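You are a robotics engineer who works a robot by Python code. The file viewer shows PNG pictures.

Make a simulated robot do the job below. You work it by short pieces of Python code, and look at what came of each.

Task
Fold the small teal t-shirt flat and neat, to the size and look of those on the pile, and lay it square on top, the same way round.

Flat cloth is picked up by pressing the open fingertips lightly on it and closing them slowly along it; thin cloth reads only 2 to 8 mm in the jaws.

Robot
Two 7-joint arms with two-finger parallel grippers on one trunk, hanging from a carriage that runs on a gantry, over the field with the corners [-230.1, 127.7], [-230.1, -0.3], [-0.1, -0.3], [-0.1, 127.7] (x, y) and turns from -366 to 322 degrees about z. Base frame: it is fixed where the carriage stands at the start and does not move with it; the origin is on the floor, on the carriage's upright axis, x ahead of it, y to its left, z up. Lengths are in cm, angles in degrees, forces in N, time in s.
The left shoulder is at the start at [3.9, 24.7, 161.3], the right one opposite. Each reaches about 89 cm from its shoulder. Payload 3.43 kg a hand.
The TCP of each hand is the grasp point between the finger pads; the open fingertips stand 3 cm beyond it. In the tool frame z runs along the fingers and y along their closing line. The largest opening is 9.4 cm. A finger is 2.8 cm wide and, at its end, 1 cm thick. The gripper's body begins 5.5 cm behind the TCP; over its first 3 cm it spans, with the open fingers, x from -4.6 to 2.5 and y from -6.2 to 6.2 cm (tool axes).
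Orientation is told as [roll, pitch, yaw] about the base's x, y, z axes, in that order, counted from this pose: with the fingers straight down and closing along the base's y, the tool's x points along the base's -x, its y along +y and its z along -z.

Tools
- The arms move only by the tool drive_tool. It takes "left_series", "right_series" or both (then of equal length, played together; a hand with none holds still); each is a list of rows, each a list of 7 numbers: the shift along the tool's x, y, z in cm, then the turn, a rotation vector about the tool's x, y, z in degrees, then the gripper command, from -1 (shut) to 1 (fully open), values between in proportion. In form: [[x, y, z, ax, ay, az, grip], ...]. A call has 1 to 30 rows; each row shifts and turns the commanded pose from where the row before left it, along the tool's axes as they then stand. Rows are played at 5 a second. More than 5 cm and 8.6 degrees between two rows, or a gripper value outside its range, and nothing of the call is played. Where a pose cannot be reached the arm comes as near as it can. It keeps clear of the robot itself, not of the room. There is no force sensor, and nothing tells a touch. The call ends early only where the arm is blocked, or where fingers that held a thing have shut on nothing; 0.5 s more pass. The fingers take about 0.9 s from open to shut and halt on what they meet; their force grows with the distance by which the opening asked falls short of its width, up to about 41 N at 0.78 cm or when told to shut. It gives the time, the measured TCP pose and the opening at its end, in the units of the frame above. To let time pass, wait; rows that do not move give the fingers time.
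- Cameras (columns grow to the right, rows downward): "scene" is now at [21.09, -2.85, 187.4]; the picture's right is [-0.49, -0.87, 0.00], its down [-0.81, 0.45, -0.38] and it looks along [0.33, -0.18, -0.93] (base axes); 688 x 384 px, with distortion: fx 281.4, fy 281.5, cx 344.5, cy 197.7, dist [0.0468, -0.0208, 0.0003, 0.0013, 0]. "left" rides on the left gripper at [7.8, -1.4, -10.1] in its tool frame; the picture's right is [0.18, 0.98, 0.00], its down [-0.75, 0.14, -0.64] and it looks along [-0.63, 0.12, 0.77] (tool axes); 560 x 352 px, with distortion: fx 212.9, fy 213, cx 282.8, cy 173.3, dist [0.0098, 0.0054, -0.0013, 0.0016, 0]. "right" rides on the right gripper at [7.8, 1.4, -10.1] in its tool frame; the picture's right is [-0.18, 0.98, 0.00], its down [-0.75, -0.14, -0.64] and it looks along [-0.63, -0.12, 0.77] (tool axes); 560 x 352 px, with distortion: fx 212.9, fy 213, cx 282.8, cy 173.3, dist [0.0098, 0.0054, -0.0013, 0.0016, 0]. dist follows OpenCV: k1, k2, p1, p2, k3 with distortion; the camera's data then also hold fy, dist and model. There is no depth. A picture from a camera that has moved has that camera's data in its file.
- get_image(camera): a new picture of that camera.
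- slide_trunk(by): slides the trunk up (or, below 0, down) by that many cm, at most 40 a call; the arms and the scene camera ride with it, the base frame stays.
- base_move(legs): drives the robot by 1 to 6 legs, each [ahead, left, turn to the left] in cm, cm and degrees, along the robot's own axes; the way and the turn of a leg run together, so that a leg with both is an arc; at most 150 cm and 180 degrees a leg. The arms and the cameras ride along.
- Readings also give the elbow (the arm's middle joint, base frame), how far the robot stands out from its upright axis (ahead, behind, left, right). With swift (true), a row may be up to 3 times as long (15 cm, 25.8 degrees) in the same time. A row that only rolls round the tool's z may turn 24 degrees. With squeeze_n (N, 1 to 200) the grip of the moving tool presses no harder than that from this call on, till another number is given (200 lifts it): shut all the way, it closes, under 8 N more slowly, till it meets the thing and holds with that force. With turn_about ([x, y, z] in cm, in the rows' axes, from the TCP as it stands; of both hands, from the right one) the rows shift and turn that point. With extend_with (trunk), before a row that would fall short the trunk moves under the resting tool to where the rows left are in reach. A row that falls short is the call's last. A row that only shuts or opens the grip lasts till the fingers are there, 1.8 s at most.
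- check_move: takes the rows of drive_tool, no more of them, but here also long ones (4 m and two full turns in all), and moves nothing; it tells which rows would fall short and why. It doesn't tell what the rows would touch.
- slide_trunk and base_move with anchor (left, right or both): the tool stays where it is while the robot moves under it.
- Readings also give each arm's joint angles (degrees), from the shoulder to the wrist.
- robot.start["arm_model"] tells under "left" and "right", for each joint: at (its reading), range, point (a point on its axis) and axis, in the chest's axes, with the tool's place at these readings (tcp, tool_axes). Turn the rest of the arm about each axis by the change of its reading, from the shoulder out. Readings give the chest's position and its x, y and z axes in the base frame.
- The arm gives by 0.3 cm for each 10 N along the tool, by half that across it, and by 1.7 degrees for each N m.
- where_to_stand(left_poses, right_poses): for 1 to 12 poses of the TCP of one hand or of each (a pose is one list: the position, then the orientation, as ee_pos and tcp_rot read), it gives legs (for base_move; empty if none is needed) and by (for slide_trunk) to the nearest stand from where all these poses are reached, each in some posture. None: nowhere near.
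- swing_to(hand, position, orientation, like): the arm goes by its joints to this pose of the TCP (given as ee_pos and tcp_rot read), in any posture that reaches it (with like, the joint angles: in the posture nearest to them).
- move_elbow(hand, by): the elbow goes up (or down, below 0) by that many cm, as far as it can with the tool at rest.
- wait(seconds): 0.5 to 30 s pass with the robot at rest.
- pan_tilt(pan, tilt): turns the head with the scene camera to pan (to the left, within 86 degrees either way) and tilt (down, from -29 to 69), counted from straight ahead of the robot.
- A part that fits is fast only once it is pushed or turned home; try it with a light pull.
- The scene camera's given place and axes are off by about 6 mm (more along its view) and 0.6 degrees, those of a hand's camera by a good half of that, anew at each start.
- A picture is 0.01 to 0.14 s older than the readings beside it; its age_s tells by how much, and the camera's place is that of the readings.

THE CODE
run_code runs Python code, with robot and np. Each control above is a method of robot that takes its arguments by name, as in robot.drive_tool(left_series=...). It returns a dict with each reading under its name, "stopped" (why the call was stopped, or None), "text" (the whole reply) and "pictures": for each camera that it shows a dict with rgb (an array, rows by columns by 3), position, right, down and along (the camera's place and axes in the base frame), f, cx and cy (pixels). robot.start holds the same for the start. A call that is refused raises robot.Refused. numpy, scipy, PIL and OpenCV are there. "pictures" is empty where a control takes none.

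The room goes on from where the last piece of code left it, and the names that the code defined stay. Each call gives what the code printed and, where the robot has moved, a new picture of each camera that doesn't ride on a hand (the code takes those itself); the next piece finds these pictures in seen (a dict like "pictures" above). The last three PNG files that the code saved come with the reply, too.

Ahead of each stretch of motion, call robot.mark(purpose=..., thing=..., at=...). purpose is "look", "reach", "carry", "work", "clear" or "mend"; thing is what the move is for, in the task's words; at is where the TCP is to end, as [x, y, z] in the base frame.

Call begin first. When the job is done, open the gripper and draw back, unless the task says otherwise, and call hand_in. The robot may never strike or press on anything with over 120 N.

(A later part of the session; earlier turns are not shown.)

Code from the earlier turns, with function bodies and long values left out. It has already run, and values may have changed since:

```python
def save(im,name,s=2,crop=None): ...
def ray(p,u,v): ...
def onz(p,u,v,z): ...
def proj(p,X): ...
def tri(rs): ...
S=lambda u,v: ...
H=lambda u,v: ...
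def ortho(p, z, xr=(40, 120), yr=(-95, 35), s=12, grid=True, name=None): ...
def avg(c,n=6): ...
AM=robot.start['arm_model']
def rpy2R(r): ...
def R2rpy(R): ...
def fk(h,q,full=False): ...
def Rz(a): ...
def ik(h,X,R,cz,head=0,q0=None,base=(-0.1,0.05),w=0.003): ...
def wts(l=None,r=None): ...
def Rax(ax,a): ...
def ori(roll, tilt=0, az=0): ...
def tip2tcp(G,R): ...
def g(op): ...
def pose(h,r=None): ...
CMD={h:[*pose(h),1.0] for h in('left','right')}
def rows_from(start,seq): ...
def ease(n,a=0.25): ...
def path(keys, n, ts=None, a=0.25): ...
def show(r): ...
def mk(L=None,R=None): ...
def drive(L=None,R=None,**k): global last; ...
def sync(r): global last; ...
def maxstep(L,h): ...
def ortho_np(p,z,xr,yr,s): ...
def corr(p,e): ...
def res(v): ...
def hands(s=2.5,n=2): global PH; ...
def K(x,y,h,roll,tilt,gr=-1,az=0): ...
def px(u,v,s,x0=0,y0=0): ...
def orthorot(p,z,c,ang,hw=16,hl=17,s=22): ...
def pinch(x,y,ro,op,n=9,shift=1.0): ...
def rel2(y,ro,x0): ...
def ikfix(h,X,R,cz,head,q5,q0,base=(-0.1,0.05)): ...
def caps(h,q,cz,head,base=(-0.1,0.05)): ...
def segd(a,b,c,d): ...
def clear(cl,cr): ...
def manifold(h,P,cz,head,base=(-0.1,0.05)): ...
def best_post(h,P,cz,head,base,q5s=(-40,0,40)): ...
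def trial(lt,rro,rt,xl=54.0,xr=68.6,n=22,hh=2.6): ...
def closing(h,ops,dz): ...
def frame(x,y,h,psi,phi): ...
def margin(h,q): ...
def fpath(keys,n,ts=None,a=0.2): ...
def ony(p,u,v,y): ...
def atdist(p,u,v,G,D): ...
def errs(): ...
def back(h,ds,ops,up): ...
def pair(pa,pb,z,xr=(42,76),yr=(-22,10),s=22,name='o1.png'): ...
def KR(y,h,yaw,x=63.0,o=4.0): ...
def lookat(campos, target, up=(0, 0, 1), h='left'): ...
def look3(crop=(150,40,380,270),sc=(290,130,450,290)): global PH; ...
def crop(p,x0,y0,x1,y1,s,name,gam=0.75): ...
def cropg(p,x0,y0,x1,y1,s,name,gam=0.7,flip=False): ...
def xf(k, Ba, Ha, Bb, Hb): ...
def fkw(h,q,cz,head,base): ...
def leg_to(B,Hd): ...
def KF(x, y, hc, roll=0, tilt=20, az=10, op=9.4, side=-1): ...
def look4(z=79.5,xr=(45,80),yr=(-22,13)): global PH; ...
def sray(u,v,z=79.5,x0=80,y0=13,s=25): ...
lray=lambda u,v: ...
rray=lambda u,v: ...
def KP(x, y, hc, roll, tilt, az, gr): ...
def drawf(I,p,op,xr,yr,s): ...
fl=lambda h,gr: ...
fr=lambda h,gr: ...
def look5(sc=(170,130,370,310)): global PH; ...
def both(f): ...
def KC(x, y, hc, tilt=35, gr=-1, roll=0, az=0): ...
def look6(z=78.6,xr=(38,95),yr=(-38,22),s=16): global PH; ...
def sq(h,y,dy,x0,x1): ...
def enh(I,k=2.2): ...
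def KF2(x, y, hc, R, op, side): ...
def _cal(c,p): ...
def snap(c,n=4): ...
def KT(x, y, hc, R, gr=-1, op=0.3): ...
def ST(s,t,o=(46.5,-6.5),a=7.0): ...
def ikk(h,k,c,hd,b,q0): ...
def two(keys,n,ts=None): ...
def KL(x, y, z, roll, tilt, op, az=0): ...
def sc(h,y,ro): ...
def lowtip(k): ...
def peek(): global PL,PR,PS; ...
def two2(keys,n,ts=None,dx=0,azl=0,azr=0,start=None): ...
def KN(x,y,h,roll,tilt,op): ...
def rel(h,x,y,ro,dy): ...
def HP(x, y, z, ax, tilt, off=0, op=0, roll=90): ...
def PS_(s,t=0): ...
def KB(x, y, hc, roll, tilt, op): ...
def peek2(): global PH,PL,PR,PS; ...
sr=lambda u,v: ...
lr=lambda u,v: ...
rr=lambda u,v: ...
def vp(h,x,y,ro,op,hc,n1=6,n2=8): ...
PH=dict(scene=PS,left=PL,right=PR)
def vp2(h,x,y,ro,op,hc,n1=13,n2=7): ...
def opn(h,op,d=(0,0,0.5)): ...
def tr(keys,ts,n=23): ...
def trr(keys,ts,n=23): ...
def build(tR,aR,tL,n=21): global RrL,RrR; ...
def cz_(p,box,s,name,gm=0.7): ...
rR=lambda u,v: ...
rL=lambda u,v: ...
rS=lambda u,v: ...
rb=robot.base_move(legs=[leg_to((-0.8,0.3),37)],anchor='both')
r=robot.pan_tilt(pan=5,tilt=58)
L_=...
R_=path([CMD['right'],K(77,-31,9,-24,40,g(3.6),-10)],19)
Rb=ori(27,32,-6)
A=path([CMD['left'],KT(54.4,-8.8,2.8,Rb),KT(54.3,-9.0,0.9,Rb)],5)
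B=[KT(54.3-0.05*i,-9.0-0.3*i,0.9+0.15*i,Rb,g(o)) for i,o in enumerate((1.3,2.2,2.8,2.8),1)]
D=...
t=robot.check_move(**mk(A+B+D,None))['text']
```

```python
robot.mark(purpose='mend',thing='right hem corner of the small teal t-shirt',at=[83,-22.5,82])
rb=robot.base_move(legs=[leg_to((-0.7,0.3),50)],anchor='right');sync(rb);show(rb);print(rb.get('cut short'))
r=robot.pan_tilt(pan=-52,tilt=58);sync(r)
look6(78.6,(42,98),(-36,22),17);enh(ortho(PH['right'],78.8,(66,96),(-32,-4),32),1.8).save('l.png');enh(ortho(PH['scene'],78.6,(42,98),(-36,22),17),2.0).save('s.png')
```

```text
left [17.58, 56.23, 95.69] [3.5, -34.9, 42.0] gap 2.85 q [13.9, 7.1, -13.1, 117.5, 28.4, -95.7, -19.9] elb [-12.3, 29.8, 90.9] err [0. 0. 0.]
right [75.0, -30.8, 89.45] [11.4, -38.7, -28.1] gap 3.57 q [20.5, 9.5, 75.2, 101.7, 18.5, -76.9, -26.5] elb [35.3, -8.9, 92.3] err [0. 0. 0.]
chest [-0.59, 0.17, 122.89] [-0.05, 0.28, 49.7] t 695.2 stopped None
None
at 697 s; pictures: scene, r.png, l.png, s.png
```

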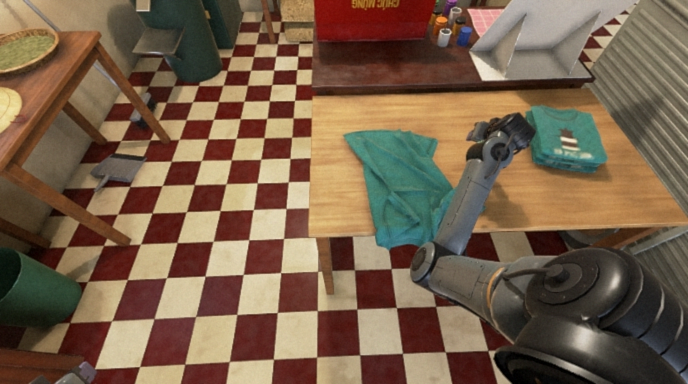

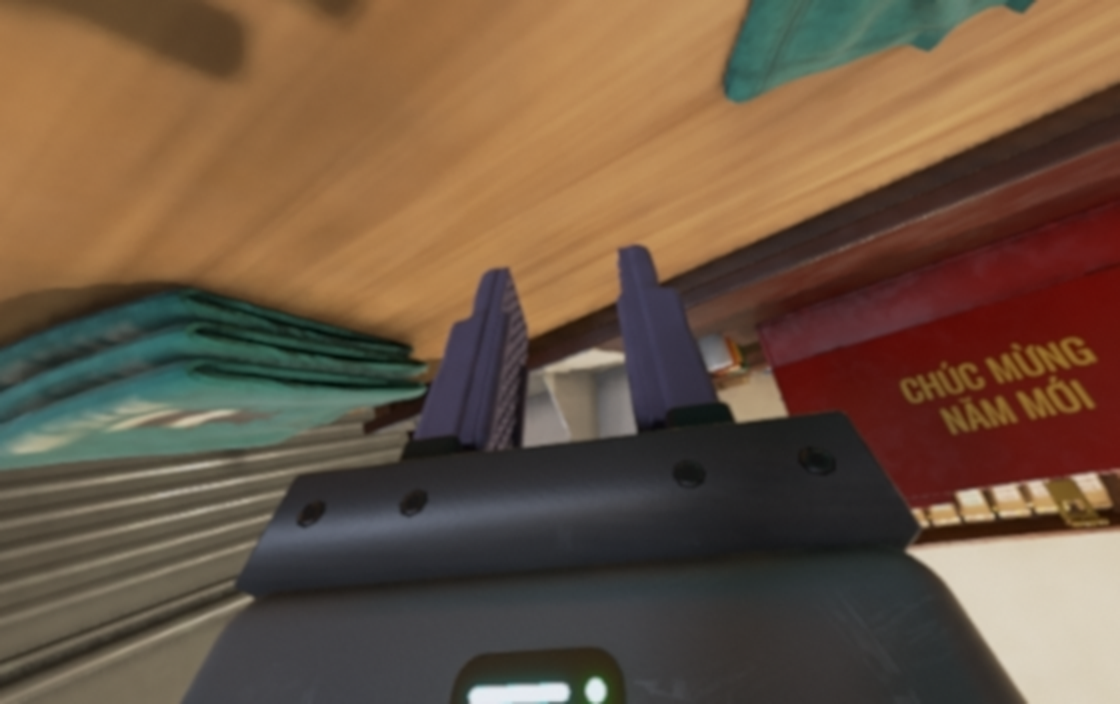

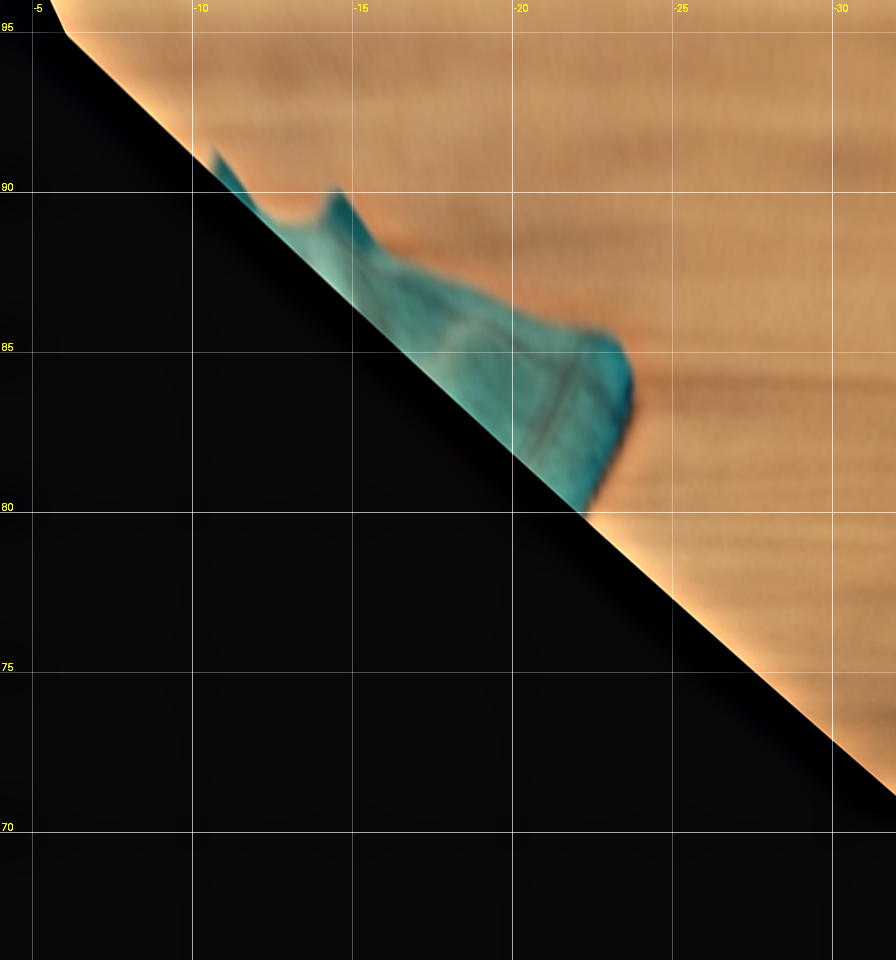

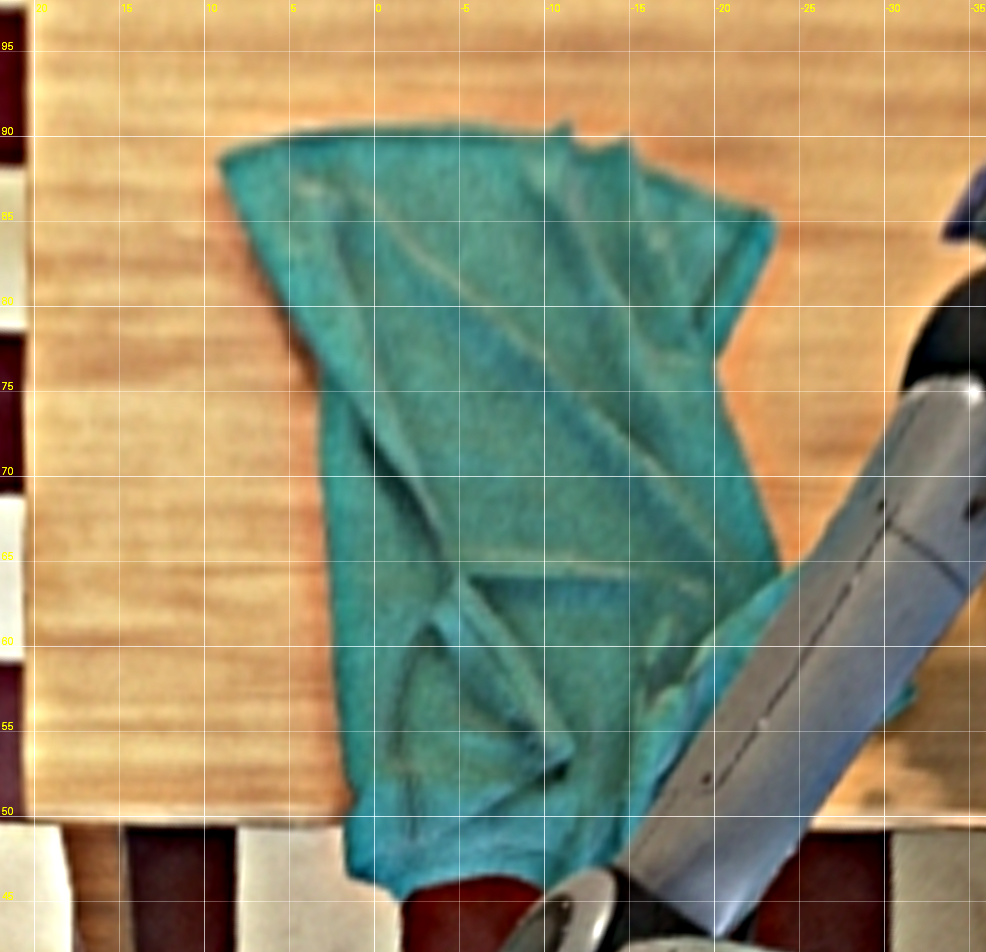

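```python
Rr=ori(-27,4,-27);P=(83.3,-21.25)
A=path([CMD['right'],KT(*P,3.0,Rr,g(2.9),2.9),KT(*P,-0.08,Rr,g(2.9),2.9)],12,ts=[0,0.75,1])
B=[(A[-1][0]+np.array([0.003*(i+1),0,0]),Rr,g(o)) for i,o in enumerate((2.55,2.2,1.85,1.5,1.25,0,0))]
B=[(b[0],b[1],-1 if i>=5 else b[2]) for i,b in enumerate(B)]
D=path([B[-1],KT(85.5,-22.5,2.5,ori(-21,9,-20)),KT(89.0,-23.8,3.0,ori(-10,16,-12))],8)
print(maxstep(A+B+D,'right'));t=robot.check_move(**mk(None,A+B+D))['text'];print(t[:400])
if 'every row' in t:
    robot.mark(purpose='mend',thing='right hem corner of the small teal t-shirt',at=[float(v) for v in D[-1][0]])
    r=drive(None,A+B)
    if r['right_finger_gap']>0.08: drive(None,D)
    look6(78.6,(42,98),(-36,22),17);enh(ortho(PH['scene'],78.6,(42,98),(-36,22),17),2.0).save('s.png')
```

```text
(np.float64(2.57), np.float64(4.99))
every row is in reach
left [17.64, 56.23, 95.69] [3.5, -34.9, 42.0] gap 2.85 q [13.9, 7.1, -13.1, 117.5, 28.4, -95.7, -19.8] elb [-12.3, 29.8, 90.9] err [0.03 0.   0.  ]
right [83.17, -21.17, 81.3] [0.2, -3.8, -27.0] gap 0.49 q [30.0, 35.3, 43.2, 48.5, 26.6, -89.9, -3.3] elb [46.9, -14.9, 101.2] err [ 0.04 -0.02  0.09]
chest [-0.56, 0.17, 122.89] [-0.05, 0.28, 49.6] t 706.7 stopped None
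left [17.61, 56.23, 95.69] [3.5, -34.9, 42.0] gap 2.85 q [13.9, 7.1, -13.1, 117.5, 28.4, -95.7, -19.8] elb [-12.3, 29.8, 90.9] err [0. 0. 0.]
right [88.21, -23.67, 84.49] [-0.6, -16.1, -9.8] gap 0.49 q [31.5, 37.6, 47.2, 48.3, 15.8, -79.4, -13.9] elb [47.7, -15.7, 102.3] err [ 0.02 -0.04  0.01]
chest [-0.58, 0.17, 122.89] [-0.05, 0.28, 49.6] t 708.8 stopped None
at 709 s; pictures: scene, l.png, r.png, s.png
```

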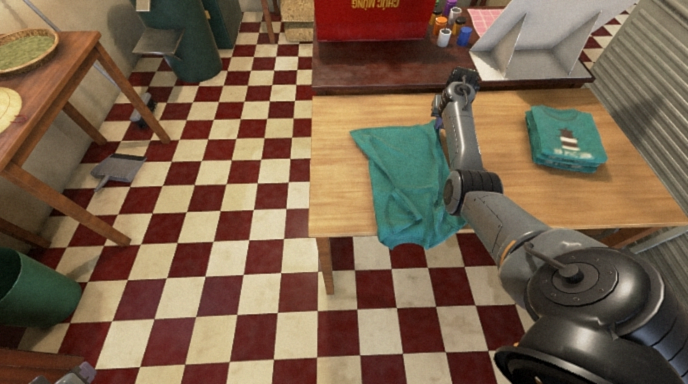

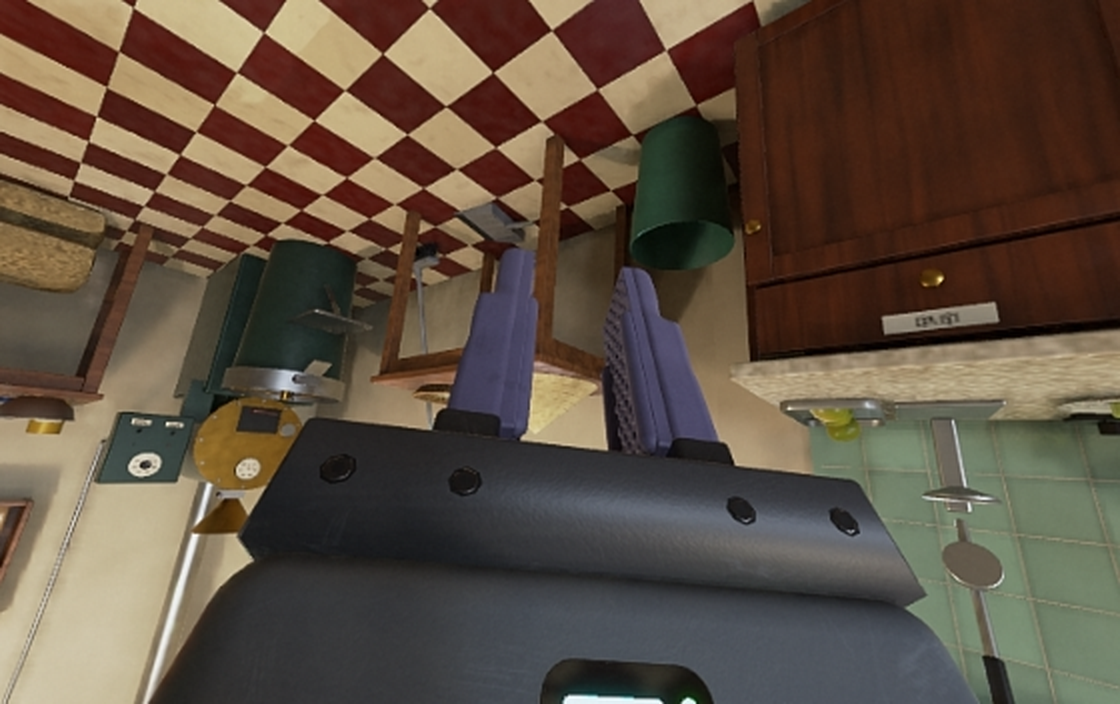

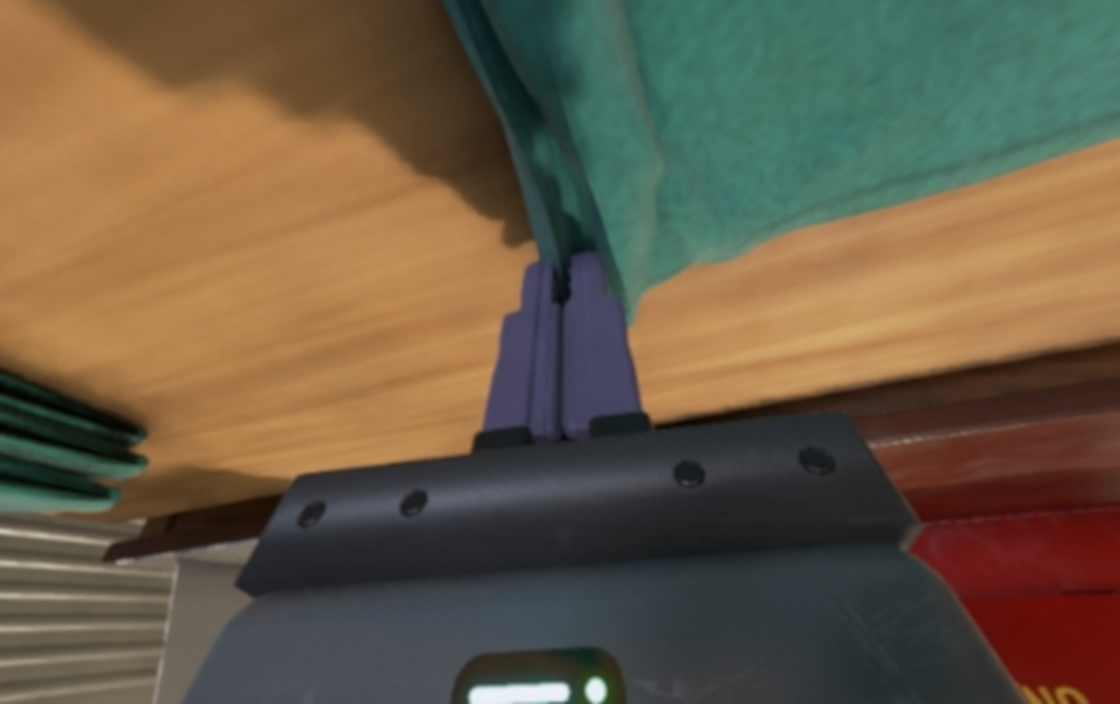

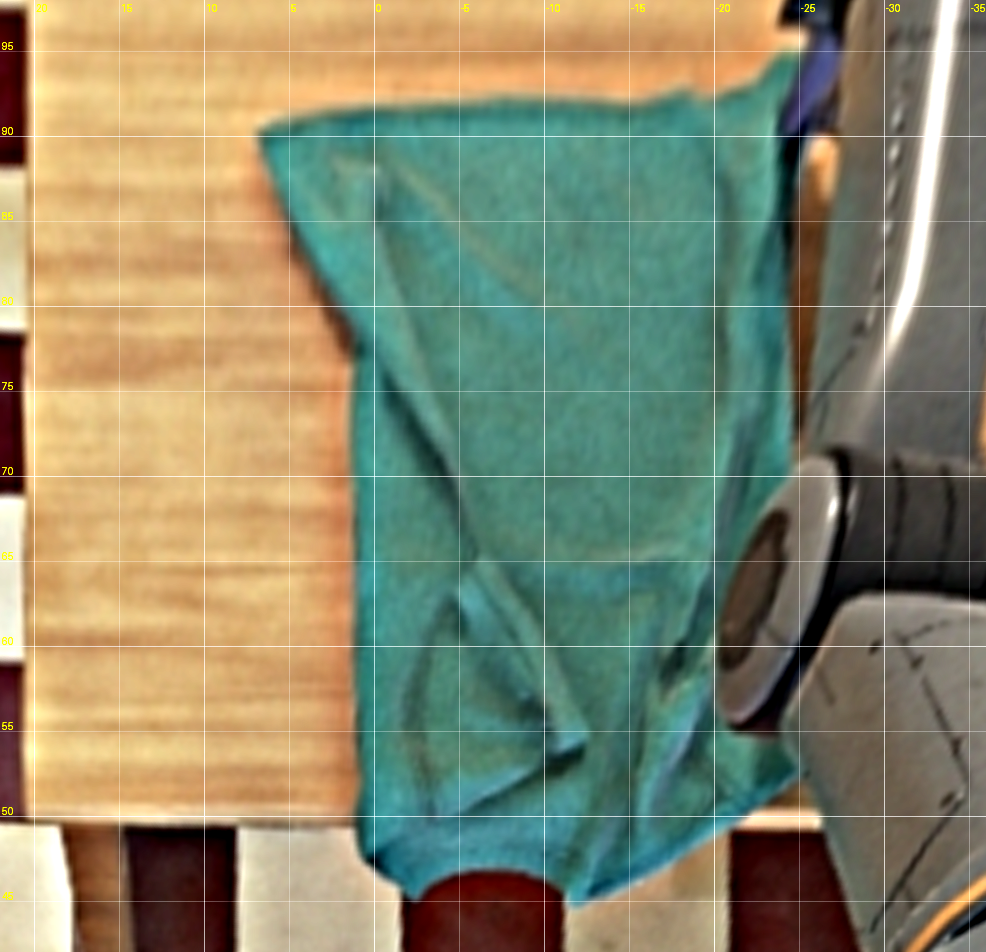

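```python
Rb=ori(-5,18,-8)
A=path([CMD['right'],KT(89.8,-25.0,0.6,Rb)],5)
B=[KT(89.8,-25.0-0.4*i,0.6+0.12*i,Rb,g(o)) for i,o in enumerate((1.3,2.2,2.8,2.8),1)]
D=path([B[-1],KT(88,-27.5,5.5,ori(-6,19,-10),g(2.8)),KT(72,-30,9,ori(-25,22,-25),g(2.9)),KT(62,-29,8,ori(-42,22,-35),g(3.0))],16,ts=[0,0.22,0.68,1])
print(maxstep(A+B+D,'right'));t=robot.check_move(**mk(None,A+B+D))['text'];print(t[:400])
if 'every row' in t:
    robot.mark(purpose='mend',thing='right hem corner of the small teal t-shirt',at=[float(v) for v in A[-1][0]])
    r=drive(None,A+B)
    robot.mark(purpose='reach',thing='right cuff of the small teal t-shirt',at=[59,-29,81.5])
    drive(None,D)
    look6(78.6,(42,98),(-36,22),17);enh(ortho(PH['right'],79.2,(46,76),(-36,-8),32),1.8).save('l.png');enh(ortho(PH['scene'],78.6,(42,98),(-36,22),17),2.0).save('s.png')
```

```text
(np.float64(3.29), np.float64(4.03))
every row is in reach
left [17.61, 56.23, 95.69] [3.5, -34.9, 42.0] gap 2.85 q [13.9, 7.1, -13.1, 117.5, 28.4, -95.7, -19.8] elb [-12.3, 29.8, 90.9] err [0. 0. 0.]
right [88.81, -26.51, 82.55] [-0.7, -17.9, -5.1] gap 2.81 q [31.3, 39.6, 52.5, 42.8, 10.3, -73.3, -18.0] elb [48.0, -16.9, 102.9] err [-0.07 -0.04 -0.03]
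chest [-0.58, 0.17, 122.89] [-0.05, 0.28, 49.6] t 711.8 stopped None
left [17.62, 56.23, 95.69] [3.5, -34.9, 42.0] gap 2.85 q [13.9, 7.1, -13.1, 117.5, 28.4, -95.8, -19.8] elb [-12.3, 29.8, 90.9] err [0.01 0.   0.  ]
right [61.02, -28.31, 89.51] [3.0, -21.8, -42.7] gap 3.12 q [-14.9, 11.5, 55.1, 121.3, 27.6, -104.6, 15.6] elb [23.5, -23.8, 90.8] err [-0.06  0.05 -0.04]
chest [-0.57, 0.17, 122.87] [-0.05, 0.28, 49.6] t 715.8 stopped None
at 716 s; pictures: scene, r.png, l.png, s.png
```

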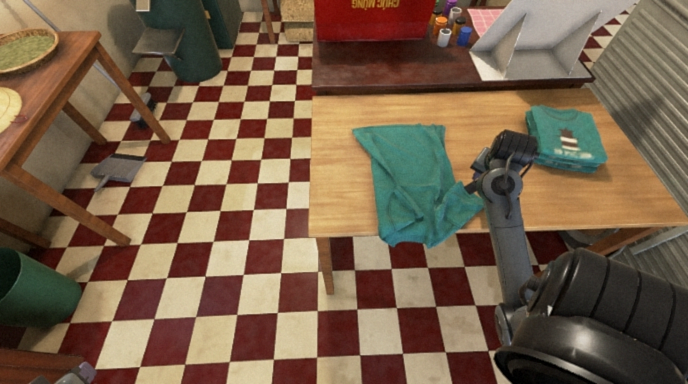

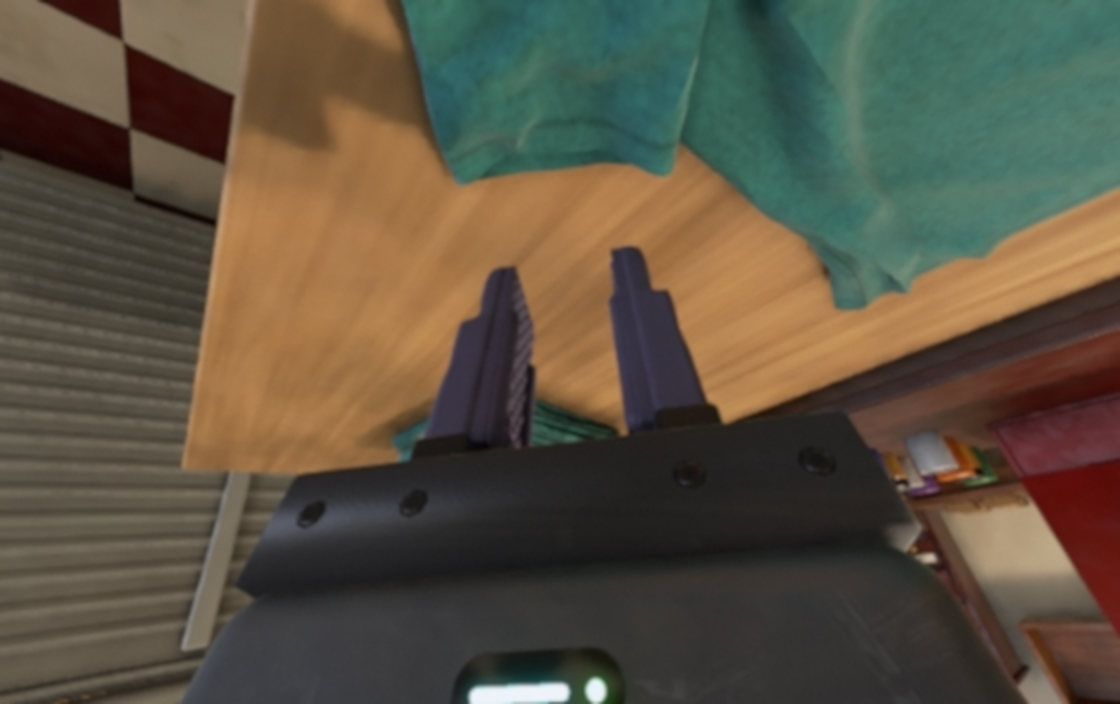

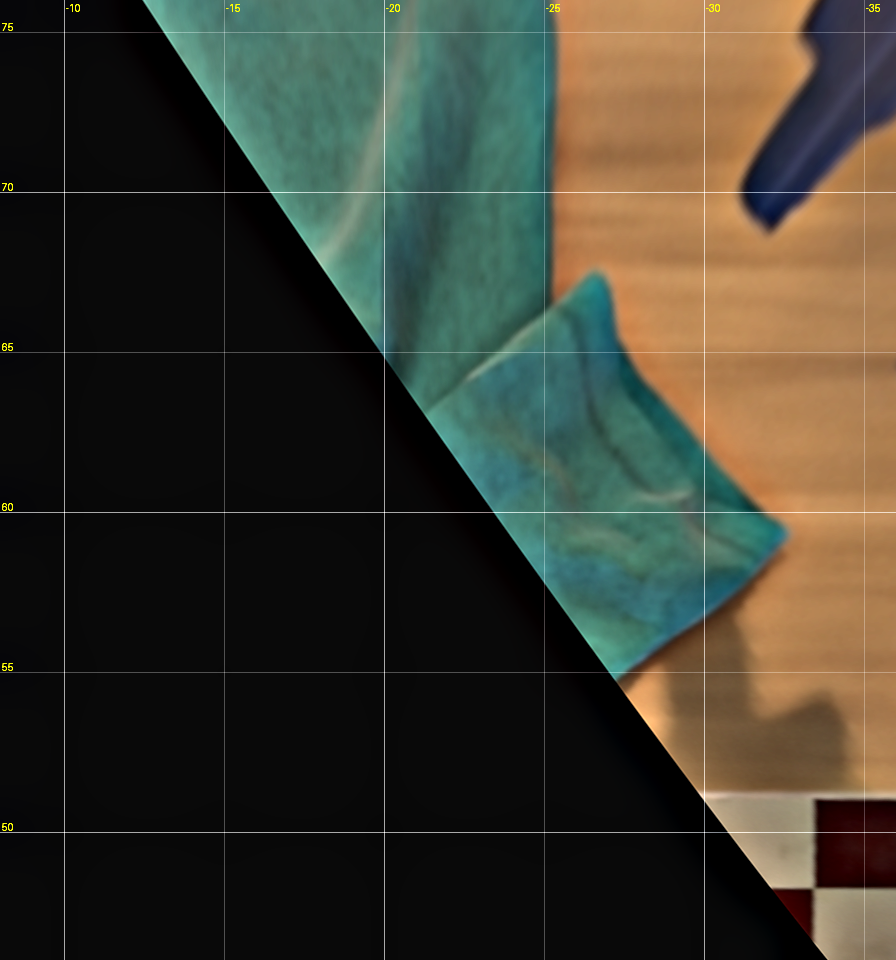

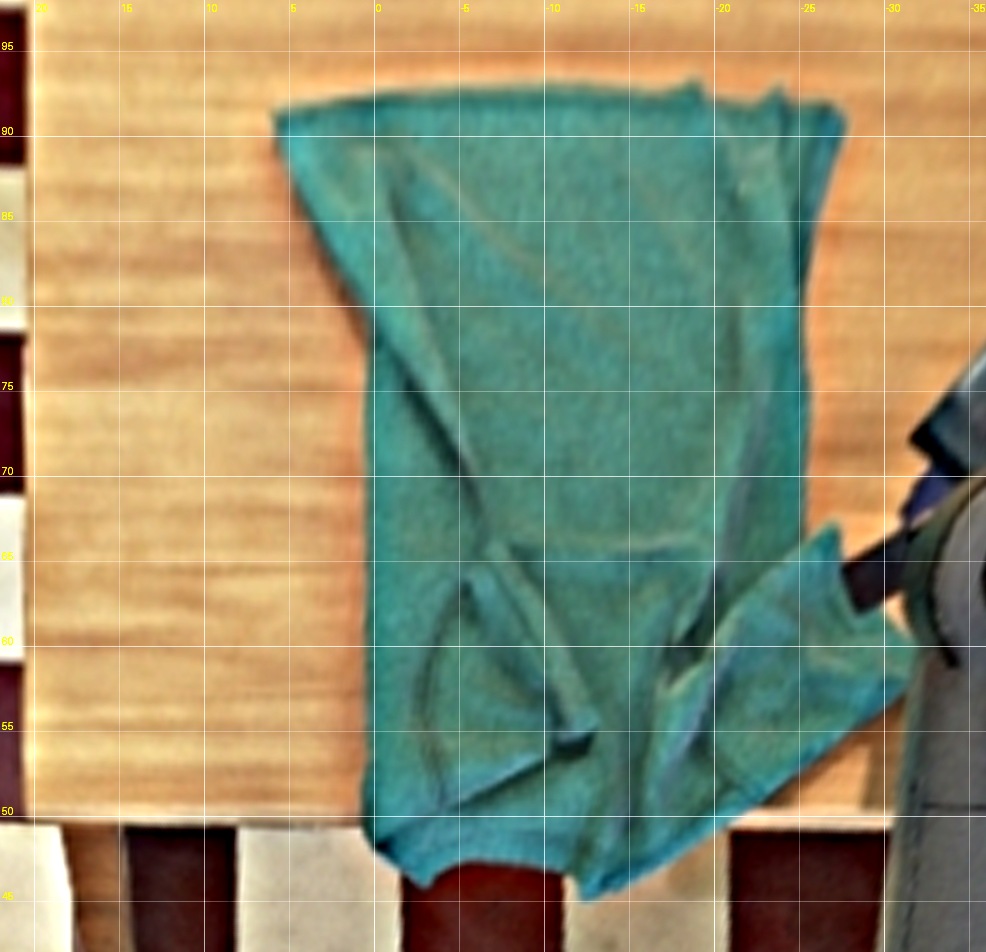

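```python
Pn=np.array([59.5,-29.3])
for tl,az in((15,42),(20,42),(24,38),(28,36)):
    Rr=ori(42,tl,az)
    A=path([CMD['right'],KF2(*Pn,3.2,Rr,3.6,1),KF2(*Pn,-0.06,Rr,3.6,1)],16,ts=[0,0.8,1]);o=KF2.other
    B=[KF2(*Pn,h,Rr,o_,1) for o_,h in((3.1,-0.06),(2.65,-0.06),(2.2,-0.06),(1.8,-0.06),(1.35,-0.04))]
    k=KF2(*Pn,0.02,Rr,0.5,1);B+=[(k[0],k[1],-1),(k[0]+[0,0,0.01],k[1],-1)]
    D=path([B[-1],KT(56.5,-31.5,2.0,ori(34,26,15)),KT(54.3,-32.6,2.5,ori(27,30,0))],7)
    print(tl,az,round(o,2),maxstep(A+B+D,'right'),robot.check_move(**mk(None,A+B+D))['text'][:300])
```

```text
15 42 0.0 (np.float64(1.82), np.float64(8.09)) right hand would fall short: row 4, 5, 6, 7, 8, 9, 10, 11, 12 (row 4: the arm would meet the robot's body; short by 0.5 cm and 8.0 degrees; another posture of the arm reaches the last pose; with extend_with the robot looks for a place from which the rows are in reach)
20 42 0.0 (np.float64(1.72), np.float64(8.06)) right hand would fall short: row 4, 5, 7, 8, 9, 10, 11, 12 (row 4: the arm would meet the robot's body; short by 0.5 cm and 8.0 degrees; another posture of the arm reaches the last pose; with extend_with the robot looks for a place from which the rows are in reach)
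24 38 0.13 (np.float64(1.63), np.float64(8.03)) right hand would fall short: row 5, 6, 7, 8, 9, 10, 11, 12 (row 5: the arm would meet the robot's body; short by 0.5 cm and 7.0 degrees; another posture of the arm reaches the last pose; with extend_with the robot looks for a place from which the rows are in reach)
28 36 0.23 (np.float64(1.56), np.float64(8.02)) every row is in reach
at 716 s; pictures: scene
```

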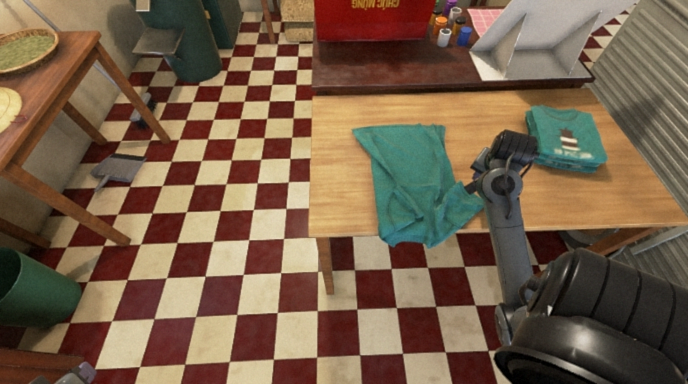

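```python
def bld(tl,tm,ta,te):
    Rr=ori(42,tl,42)
    A=path([CMD['right'],KT(61,-29.5,5.5,ori(-5,tm,-5),g(3.4),3.4),KF2(*Pn,2.6,Rr,3.6,1),KF2(*Pn,-0.06,Rr,3.6,1)],17,ts=[0,0.38,0.84,1])
    B=[KF2(*Pn,h,Rr,o_,1) for o_,h in((3.1,-0.06),(2.65,-0.06),(2.2,-0.06),(1.8,-0.06),(1.35,-0.04))]
    k=KF2(*Pn,0.02,Rr,0.5,1);B+=[(k[0],k[1],-1),(k[0]+[0,0,0.01],k[1],-1)]
    D=path([B[-1],KT(56.5,-31.5,1.6,ori(34,27,15)),KT(54.3,-32.6,2.0,ori(27,34,-5))],6)
    F=[KT(54.3,-27,7.5,ori(14,ta-4,-10)),KT(54.8,-17.8,13,ori(-4,ta,-5)),KT(55.5,-9,8,ori(-20,ta-4,5)),KT(55.8,-3.8,1,ori(-31,te,10))]
    return A,B,D,F
for a in((17,32,46,36),(20,34,52,38)):
    A,B,D,F=bld(*a)
    print(a,maxstep(A+B+D,'right'),robot.check_move(**mk(None,A+B+D))['text'][:300])
    Fp=path([D[-1]]+F,14)
    print('   ',robot.check_move(**mk(None,A[::2]+D[::2]+Fp))['text'][:300],len(A[::2]+D[::2]))
```

```text
(17, 32, 46, 36) (np.float64(2.0), np.float64(7.79)) every row is in reach
    right hand would fall short: row 18, 19, 20, 21, 22, 23, 24, 25, 26 (row 18: joint 2, 4 at its end (1 is at the shoulder); short by 4.0 cm and 7.0 degrees; another posture of the arm reaches the last pose; with extend_with the robot looks for a place from which the rows are in reach) 12
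(20, 34, 52, 38) (np.float64(1.93), np.float64(7.75)) every row is in reach
    right hand would fall short: row 18, 19, 20, 21, 22, 23, 24, 25, 26 (row 18: joint 4 at its end (1 is at the shoulder); short by 3.9 cm and 7.0 degrees; another posture of the arm reaches the last pose; with extend_with the robot looks for a place from which the rows are in reach) 12
at 716 s; pictures: scene
```

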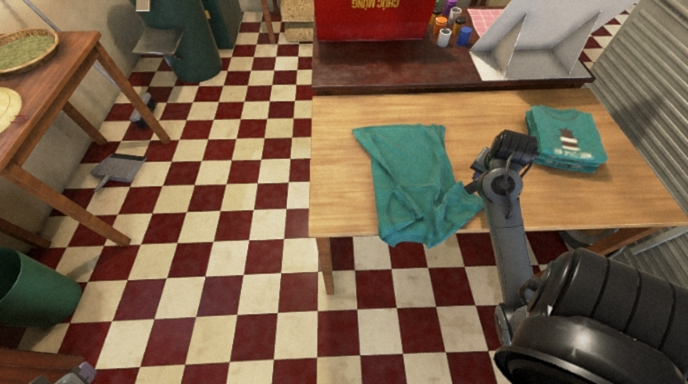

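```python
robot.mark(purpose='reach',thing='right cuff of the small teal t-shirt',at=[59,-29.5,81.5])
r=robot.slide_trunk(by=17,anchor='right');sync(r);show(r)
Rr=ori(42,15,42)
A=path([CMD['right'],KF2(*Pn,2.8,Rr,3.6,1),KF2(*Pn,-0.06,Rr,3.6,1)],16,ts=[0,0.82,1])
B=[KF2(*Pn,h,Rr,o_,1) for o_,h in((3.1,-0.06),(2.65,-0.06),(2.2,-0.06),(1.8,-0.06),(1.35,-0.04))]
k=KF2(*Pn,0.02,Rr,0.5,1);B+=[(k[0],k[1],-1),(k[0]+[0,0,0.01],k[1],-1)]
D=path([B[-1],KT(56.8,-31.0,1.5,ori(35,17,25)),KT(54.6,-32.0,2.0,ori(28,20,10))],6)
F=path([D[-1],KT(54.3,-27,7.5,ori(14,24,0)),KT(54.8,-17.8,13,ori(-4,28,0)),KT(55.5,-9,8,ori(-20,28,0)),KT(55.8,-3.8,1,ori(-31,26,0))],14)
print(maxstep(A+B+D,'right'));t=robot.check_move(**mk(None,A+B+D))['text'];print(t[:300]);t2=robot.check_move(**mk(None,A[::2]+D[::2]+F))['text'];print(t2[:300])
if 'every row' in t:
    r=drive(None,A+B)
    if r['right_finger_gap']>0.08:
        robot.mark(purpose='work',thing='right sleeve of the small teal t-shirt',at=[float(v) for v in D[-1][0]])
        drive(None,D)
    look6(78.6,(42,98),(-36,22),17);enh(ortho(PH['scene'],78.6,(42,98),(-36,22),17),2.0).save('s.png')
```

```text
left [17.58, 56.24, 112.68] [3.5, -34.9, 42.0] gap 2.85 q [13.8, 7.0, -12.9, 117.5, 27.9, -95.7, -19.6] elb [-12.3, 29.7, 107.9] err [0. 0. 0.]
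right [61.02, -28.31, 89.41] [3.0, -21.8, -42.7] gap 3.12 q [-5.0, -2.6, 60.7, 101.3, 23.3, -75.2, 8.1] elb [20.8, -14.6, 105.9] err [0. 0. 0.]
chest [-0.58, 0.17, 139.91] [-0.05, 0.28, 49.6] t 718.8 stopped None
(np.float64(1.58), np.float64(7.91))
every row is in reach
every row is in reach
left [17.61, 56.22, 112.69] [3.5, -34.9, 42.0] gap 2.85 q [13.8, 7.0, -13.0, 117.5, 27.9, -95.7, -19.5] elb [-12.3, 29.8, 107.9] err [ 0.03 -0.02  0.01]
right [59.12, -30.04, 81.59] [-0.2, -14.8, 42.2] gap 0.27 q [8.1, 4.3, 96.2, 79.3, -39.3, -79.9, -49.8] elb [27.9, -13.0, 106.6] err [ 0.03 -0.03  0.1 ]
chest [-0.57, 0.16, 139.88] [-0.05, 0.28, 49.6] t 723.6 stopped None
left [17.62, 56.23, 112.7] [3.5, -34.9, 42.0] gap 2.85 q [13.8, 7.0, -13.0, 117.5, 27.9, -95.7, -19.5] elb [-12.3, 29.8, 107.9] err [ 0.04 -0.01  0.02]
right [53.69, -32.17, 83.79] [-6.5, -18.7, 29.2] gap 0.27 q [10.5, -6.3, 106.0, 95.2, -39.6, -74.7, -45.8] elb [23.7, -8.1, 106.3] err [0.1  0.01 0.19]
chest [-0.57, 0.17, 139.88] [-0.05, 0.28, 49.6] t 725.2 stopped None
at 725 s; pictures: scene, l.png, r.png, s.png
```

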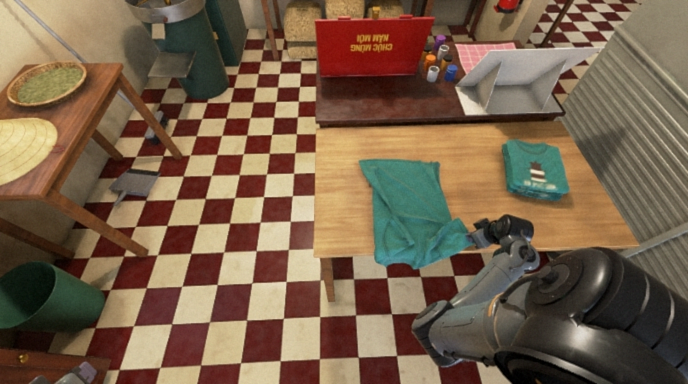

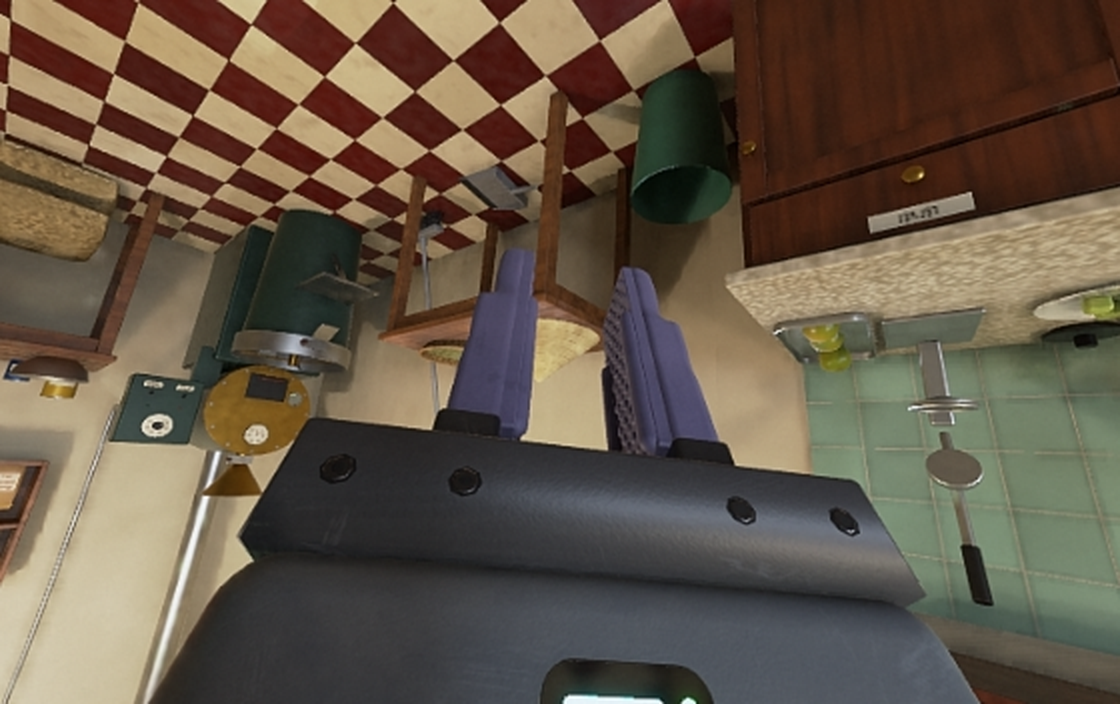

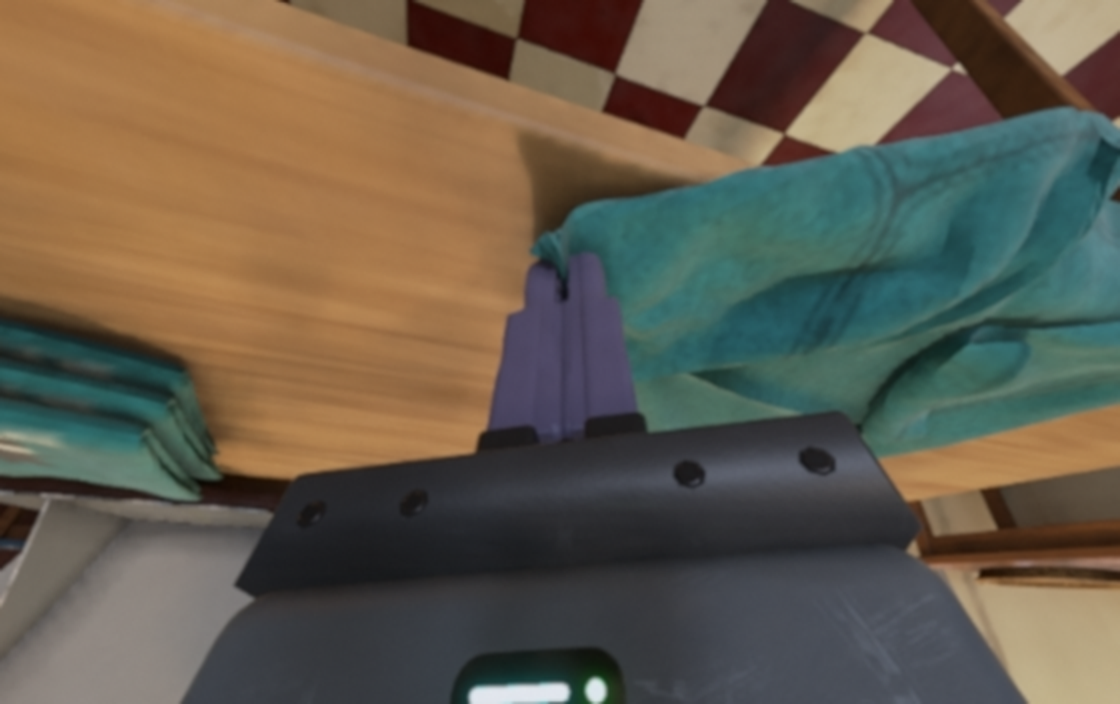

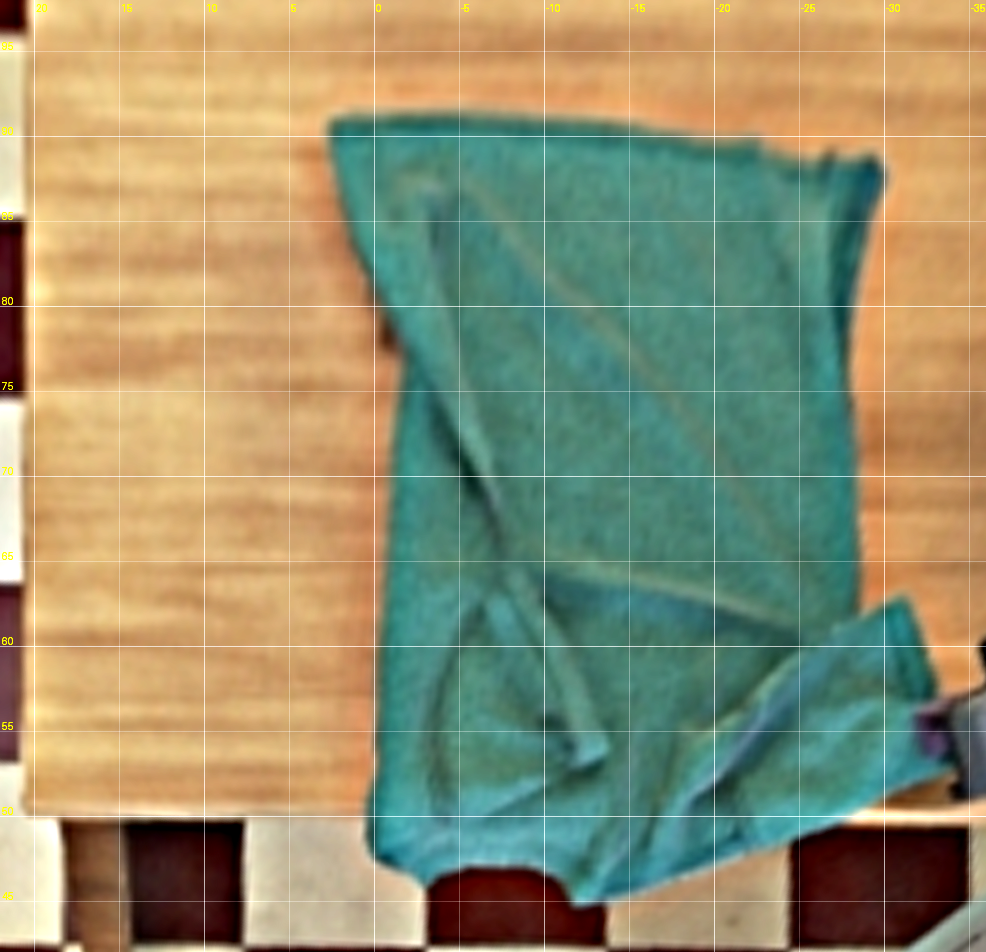

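```python
def ST(s,t,o=(45.3,-7.6),a=-7.8):
    c,sn=np.cos(np.radians(a)),np.sin(np.radians(a));return o[0]+c*s-sn*t,o[1]+sn*s+c*t
F=path([CMD['right'],KT(*ST(12.5,-18),7.0,ori(13,24,0)),KT(*ST(12.4,-9.6),11.6,ori(-7,27,0)),KT(*ST(12.1,-2.5),7.6,ori(-25,27,-5)),KT(*ST(11.9,1.2),3.6,ori(-35,26,-10))],17,ts=[0,0.8,2,3,3.65])
print(maxstep(F,'right'));t=robot.check_move(**mk(None,F))['text'];print(t[:300])
if 'every row' in t:
    robot.mark(purpose='work',thing='right side of the small teal t-shirt',at=[float(v) for v in F[-1][0]])
    drive(None,F)
    look6(78.6,(42,98),(-36,22),17);enh(ortho(PH['scene'],78.6,(42,98),(-36,22),17),2.0).save('s.png')
```

```text
(np.float64(2.37), np.float64(4.82))
every row is in reach
left [17.61, 56.21, 112.69] [3.5, -34.9, 42.0] gap 2.85 q [13.8, 7.0, -13.0, 117.5, 27.9, -95.7, -19.5] elb [-12.3, 29.8, 107.9] err [ 0.03 -0.03  0.01]
right [55.95, -7.84, 85.39] [11.5, -23.7, -37.1] gap 0.27 q [-25.4, 8.1, 16.7, 107.1, 14.2, -66.4, 60.7] elb [17.6, -25.2, 108.4] err [-0.01 -0.04  0.12]
chest [-0.57, 0.16, 139.9] [-0.05, 0.28, 49.6] t 730.8 stopped None
at 731 s; pictures: scene, l.png, r.png, s.png
```

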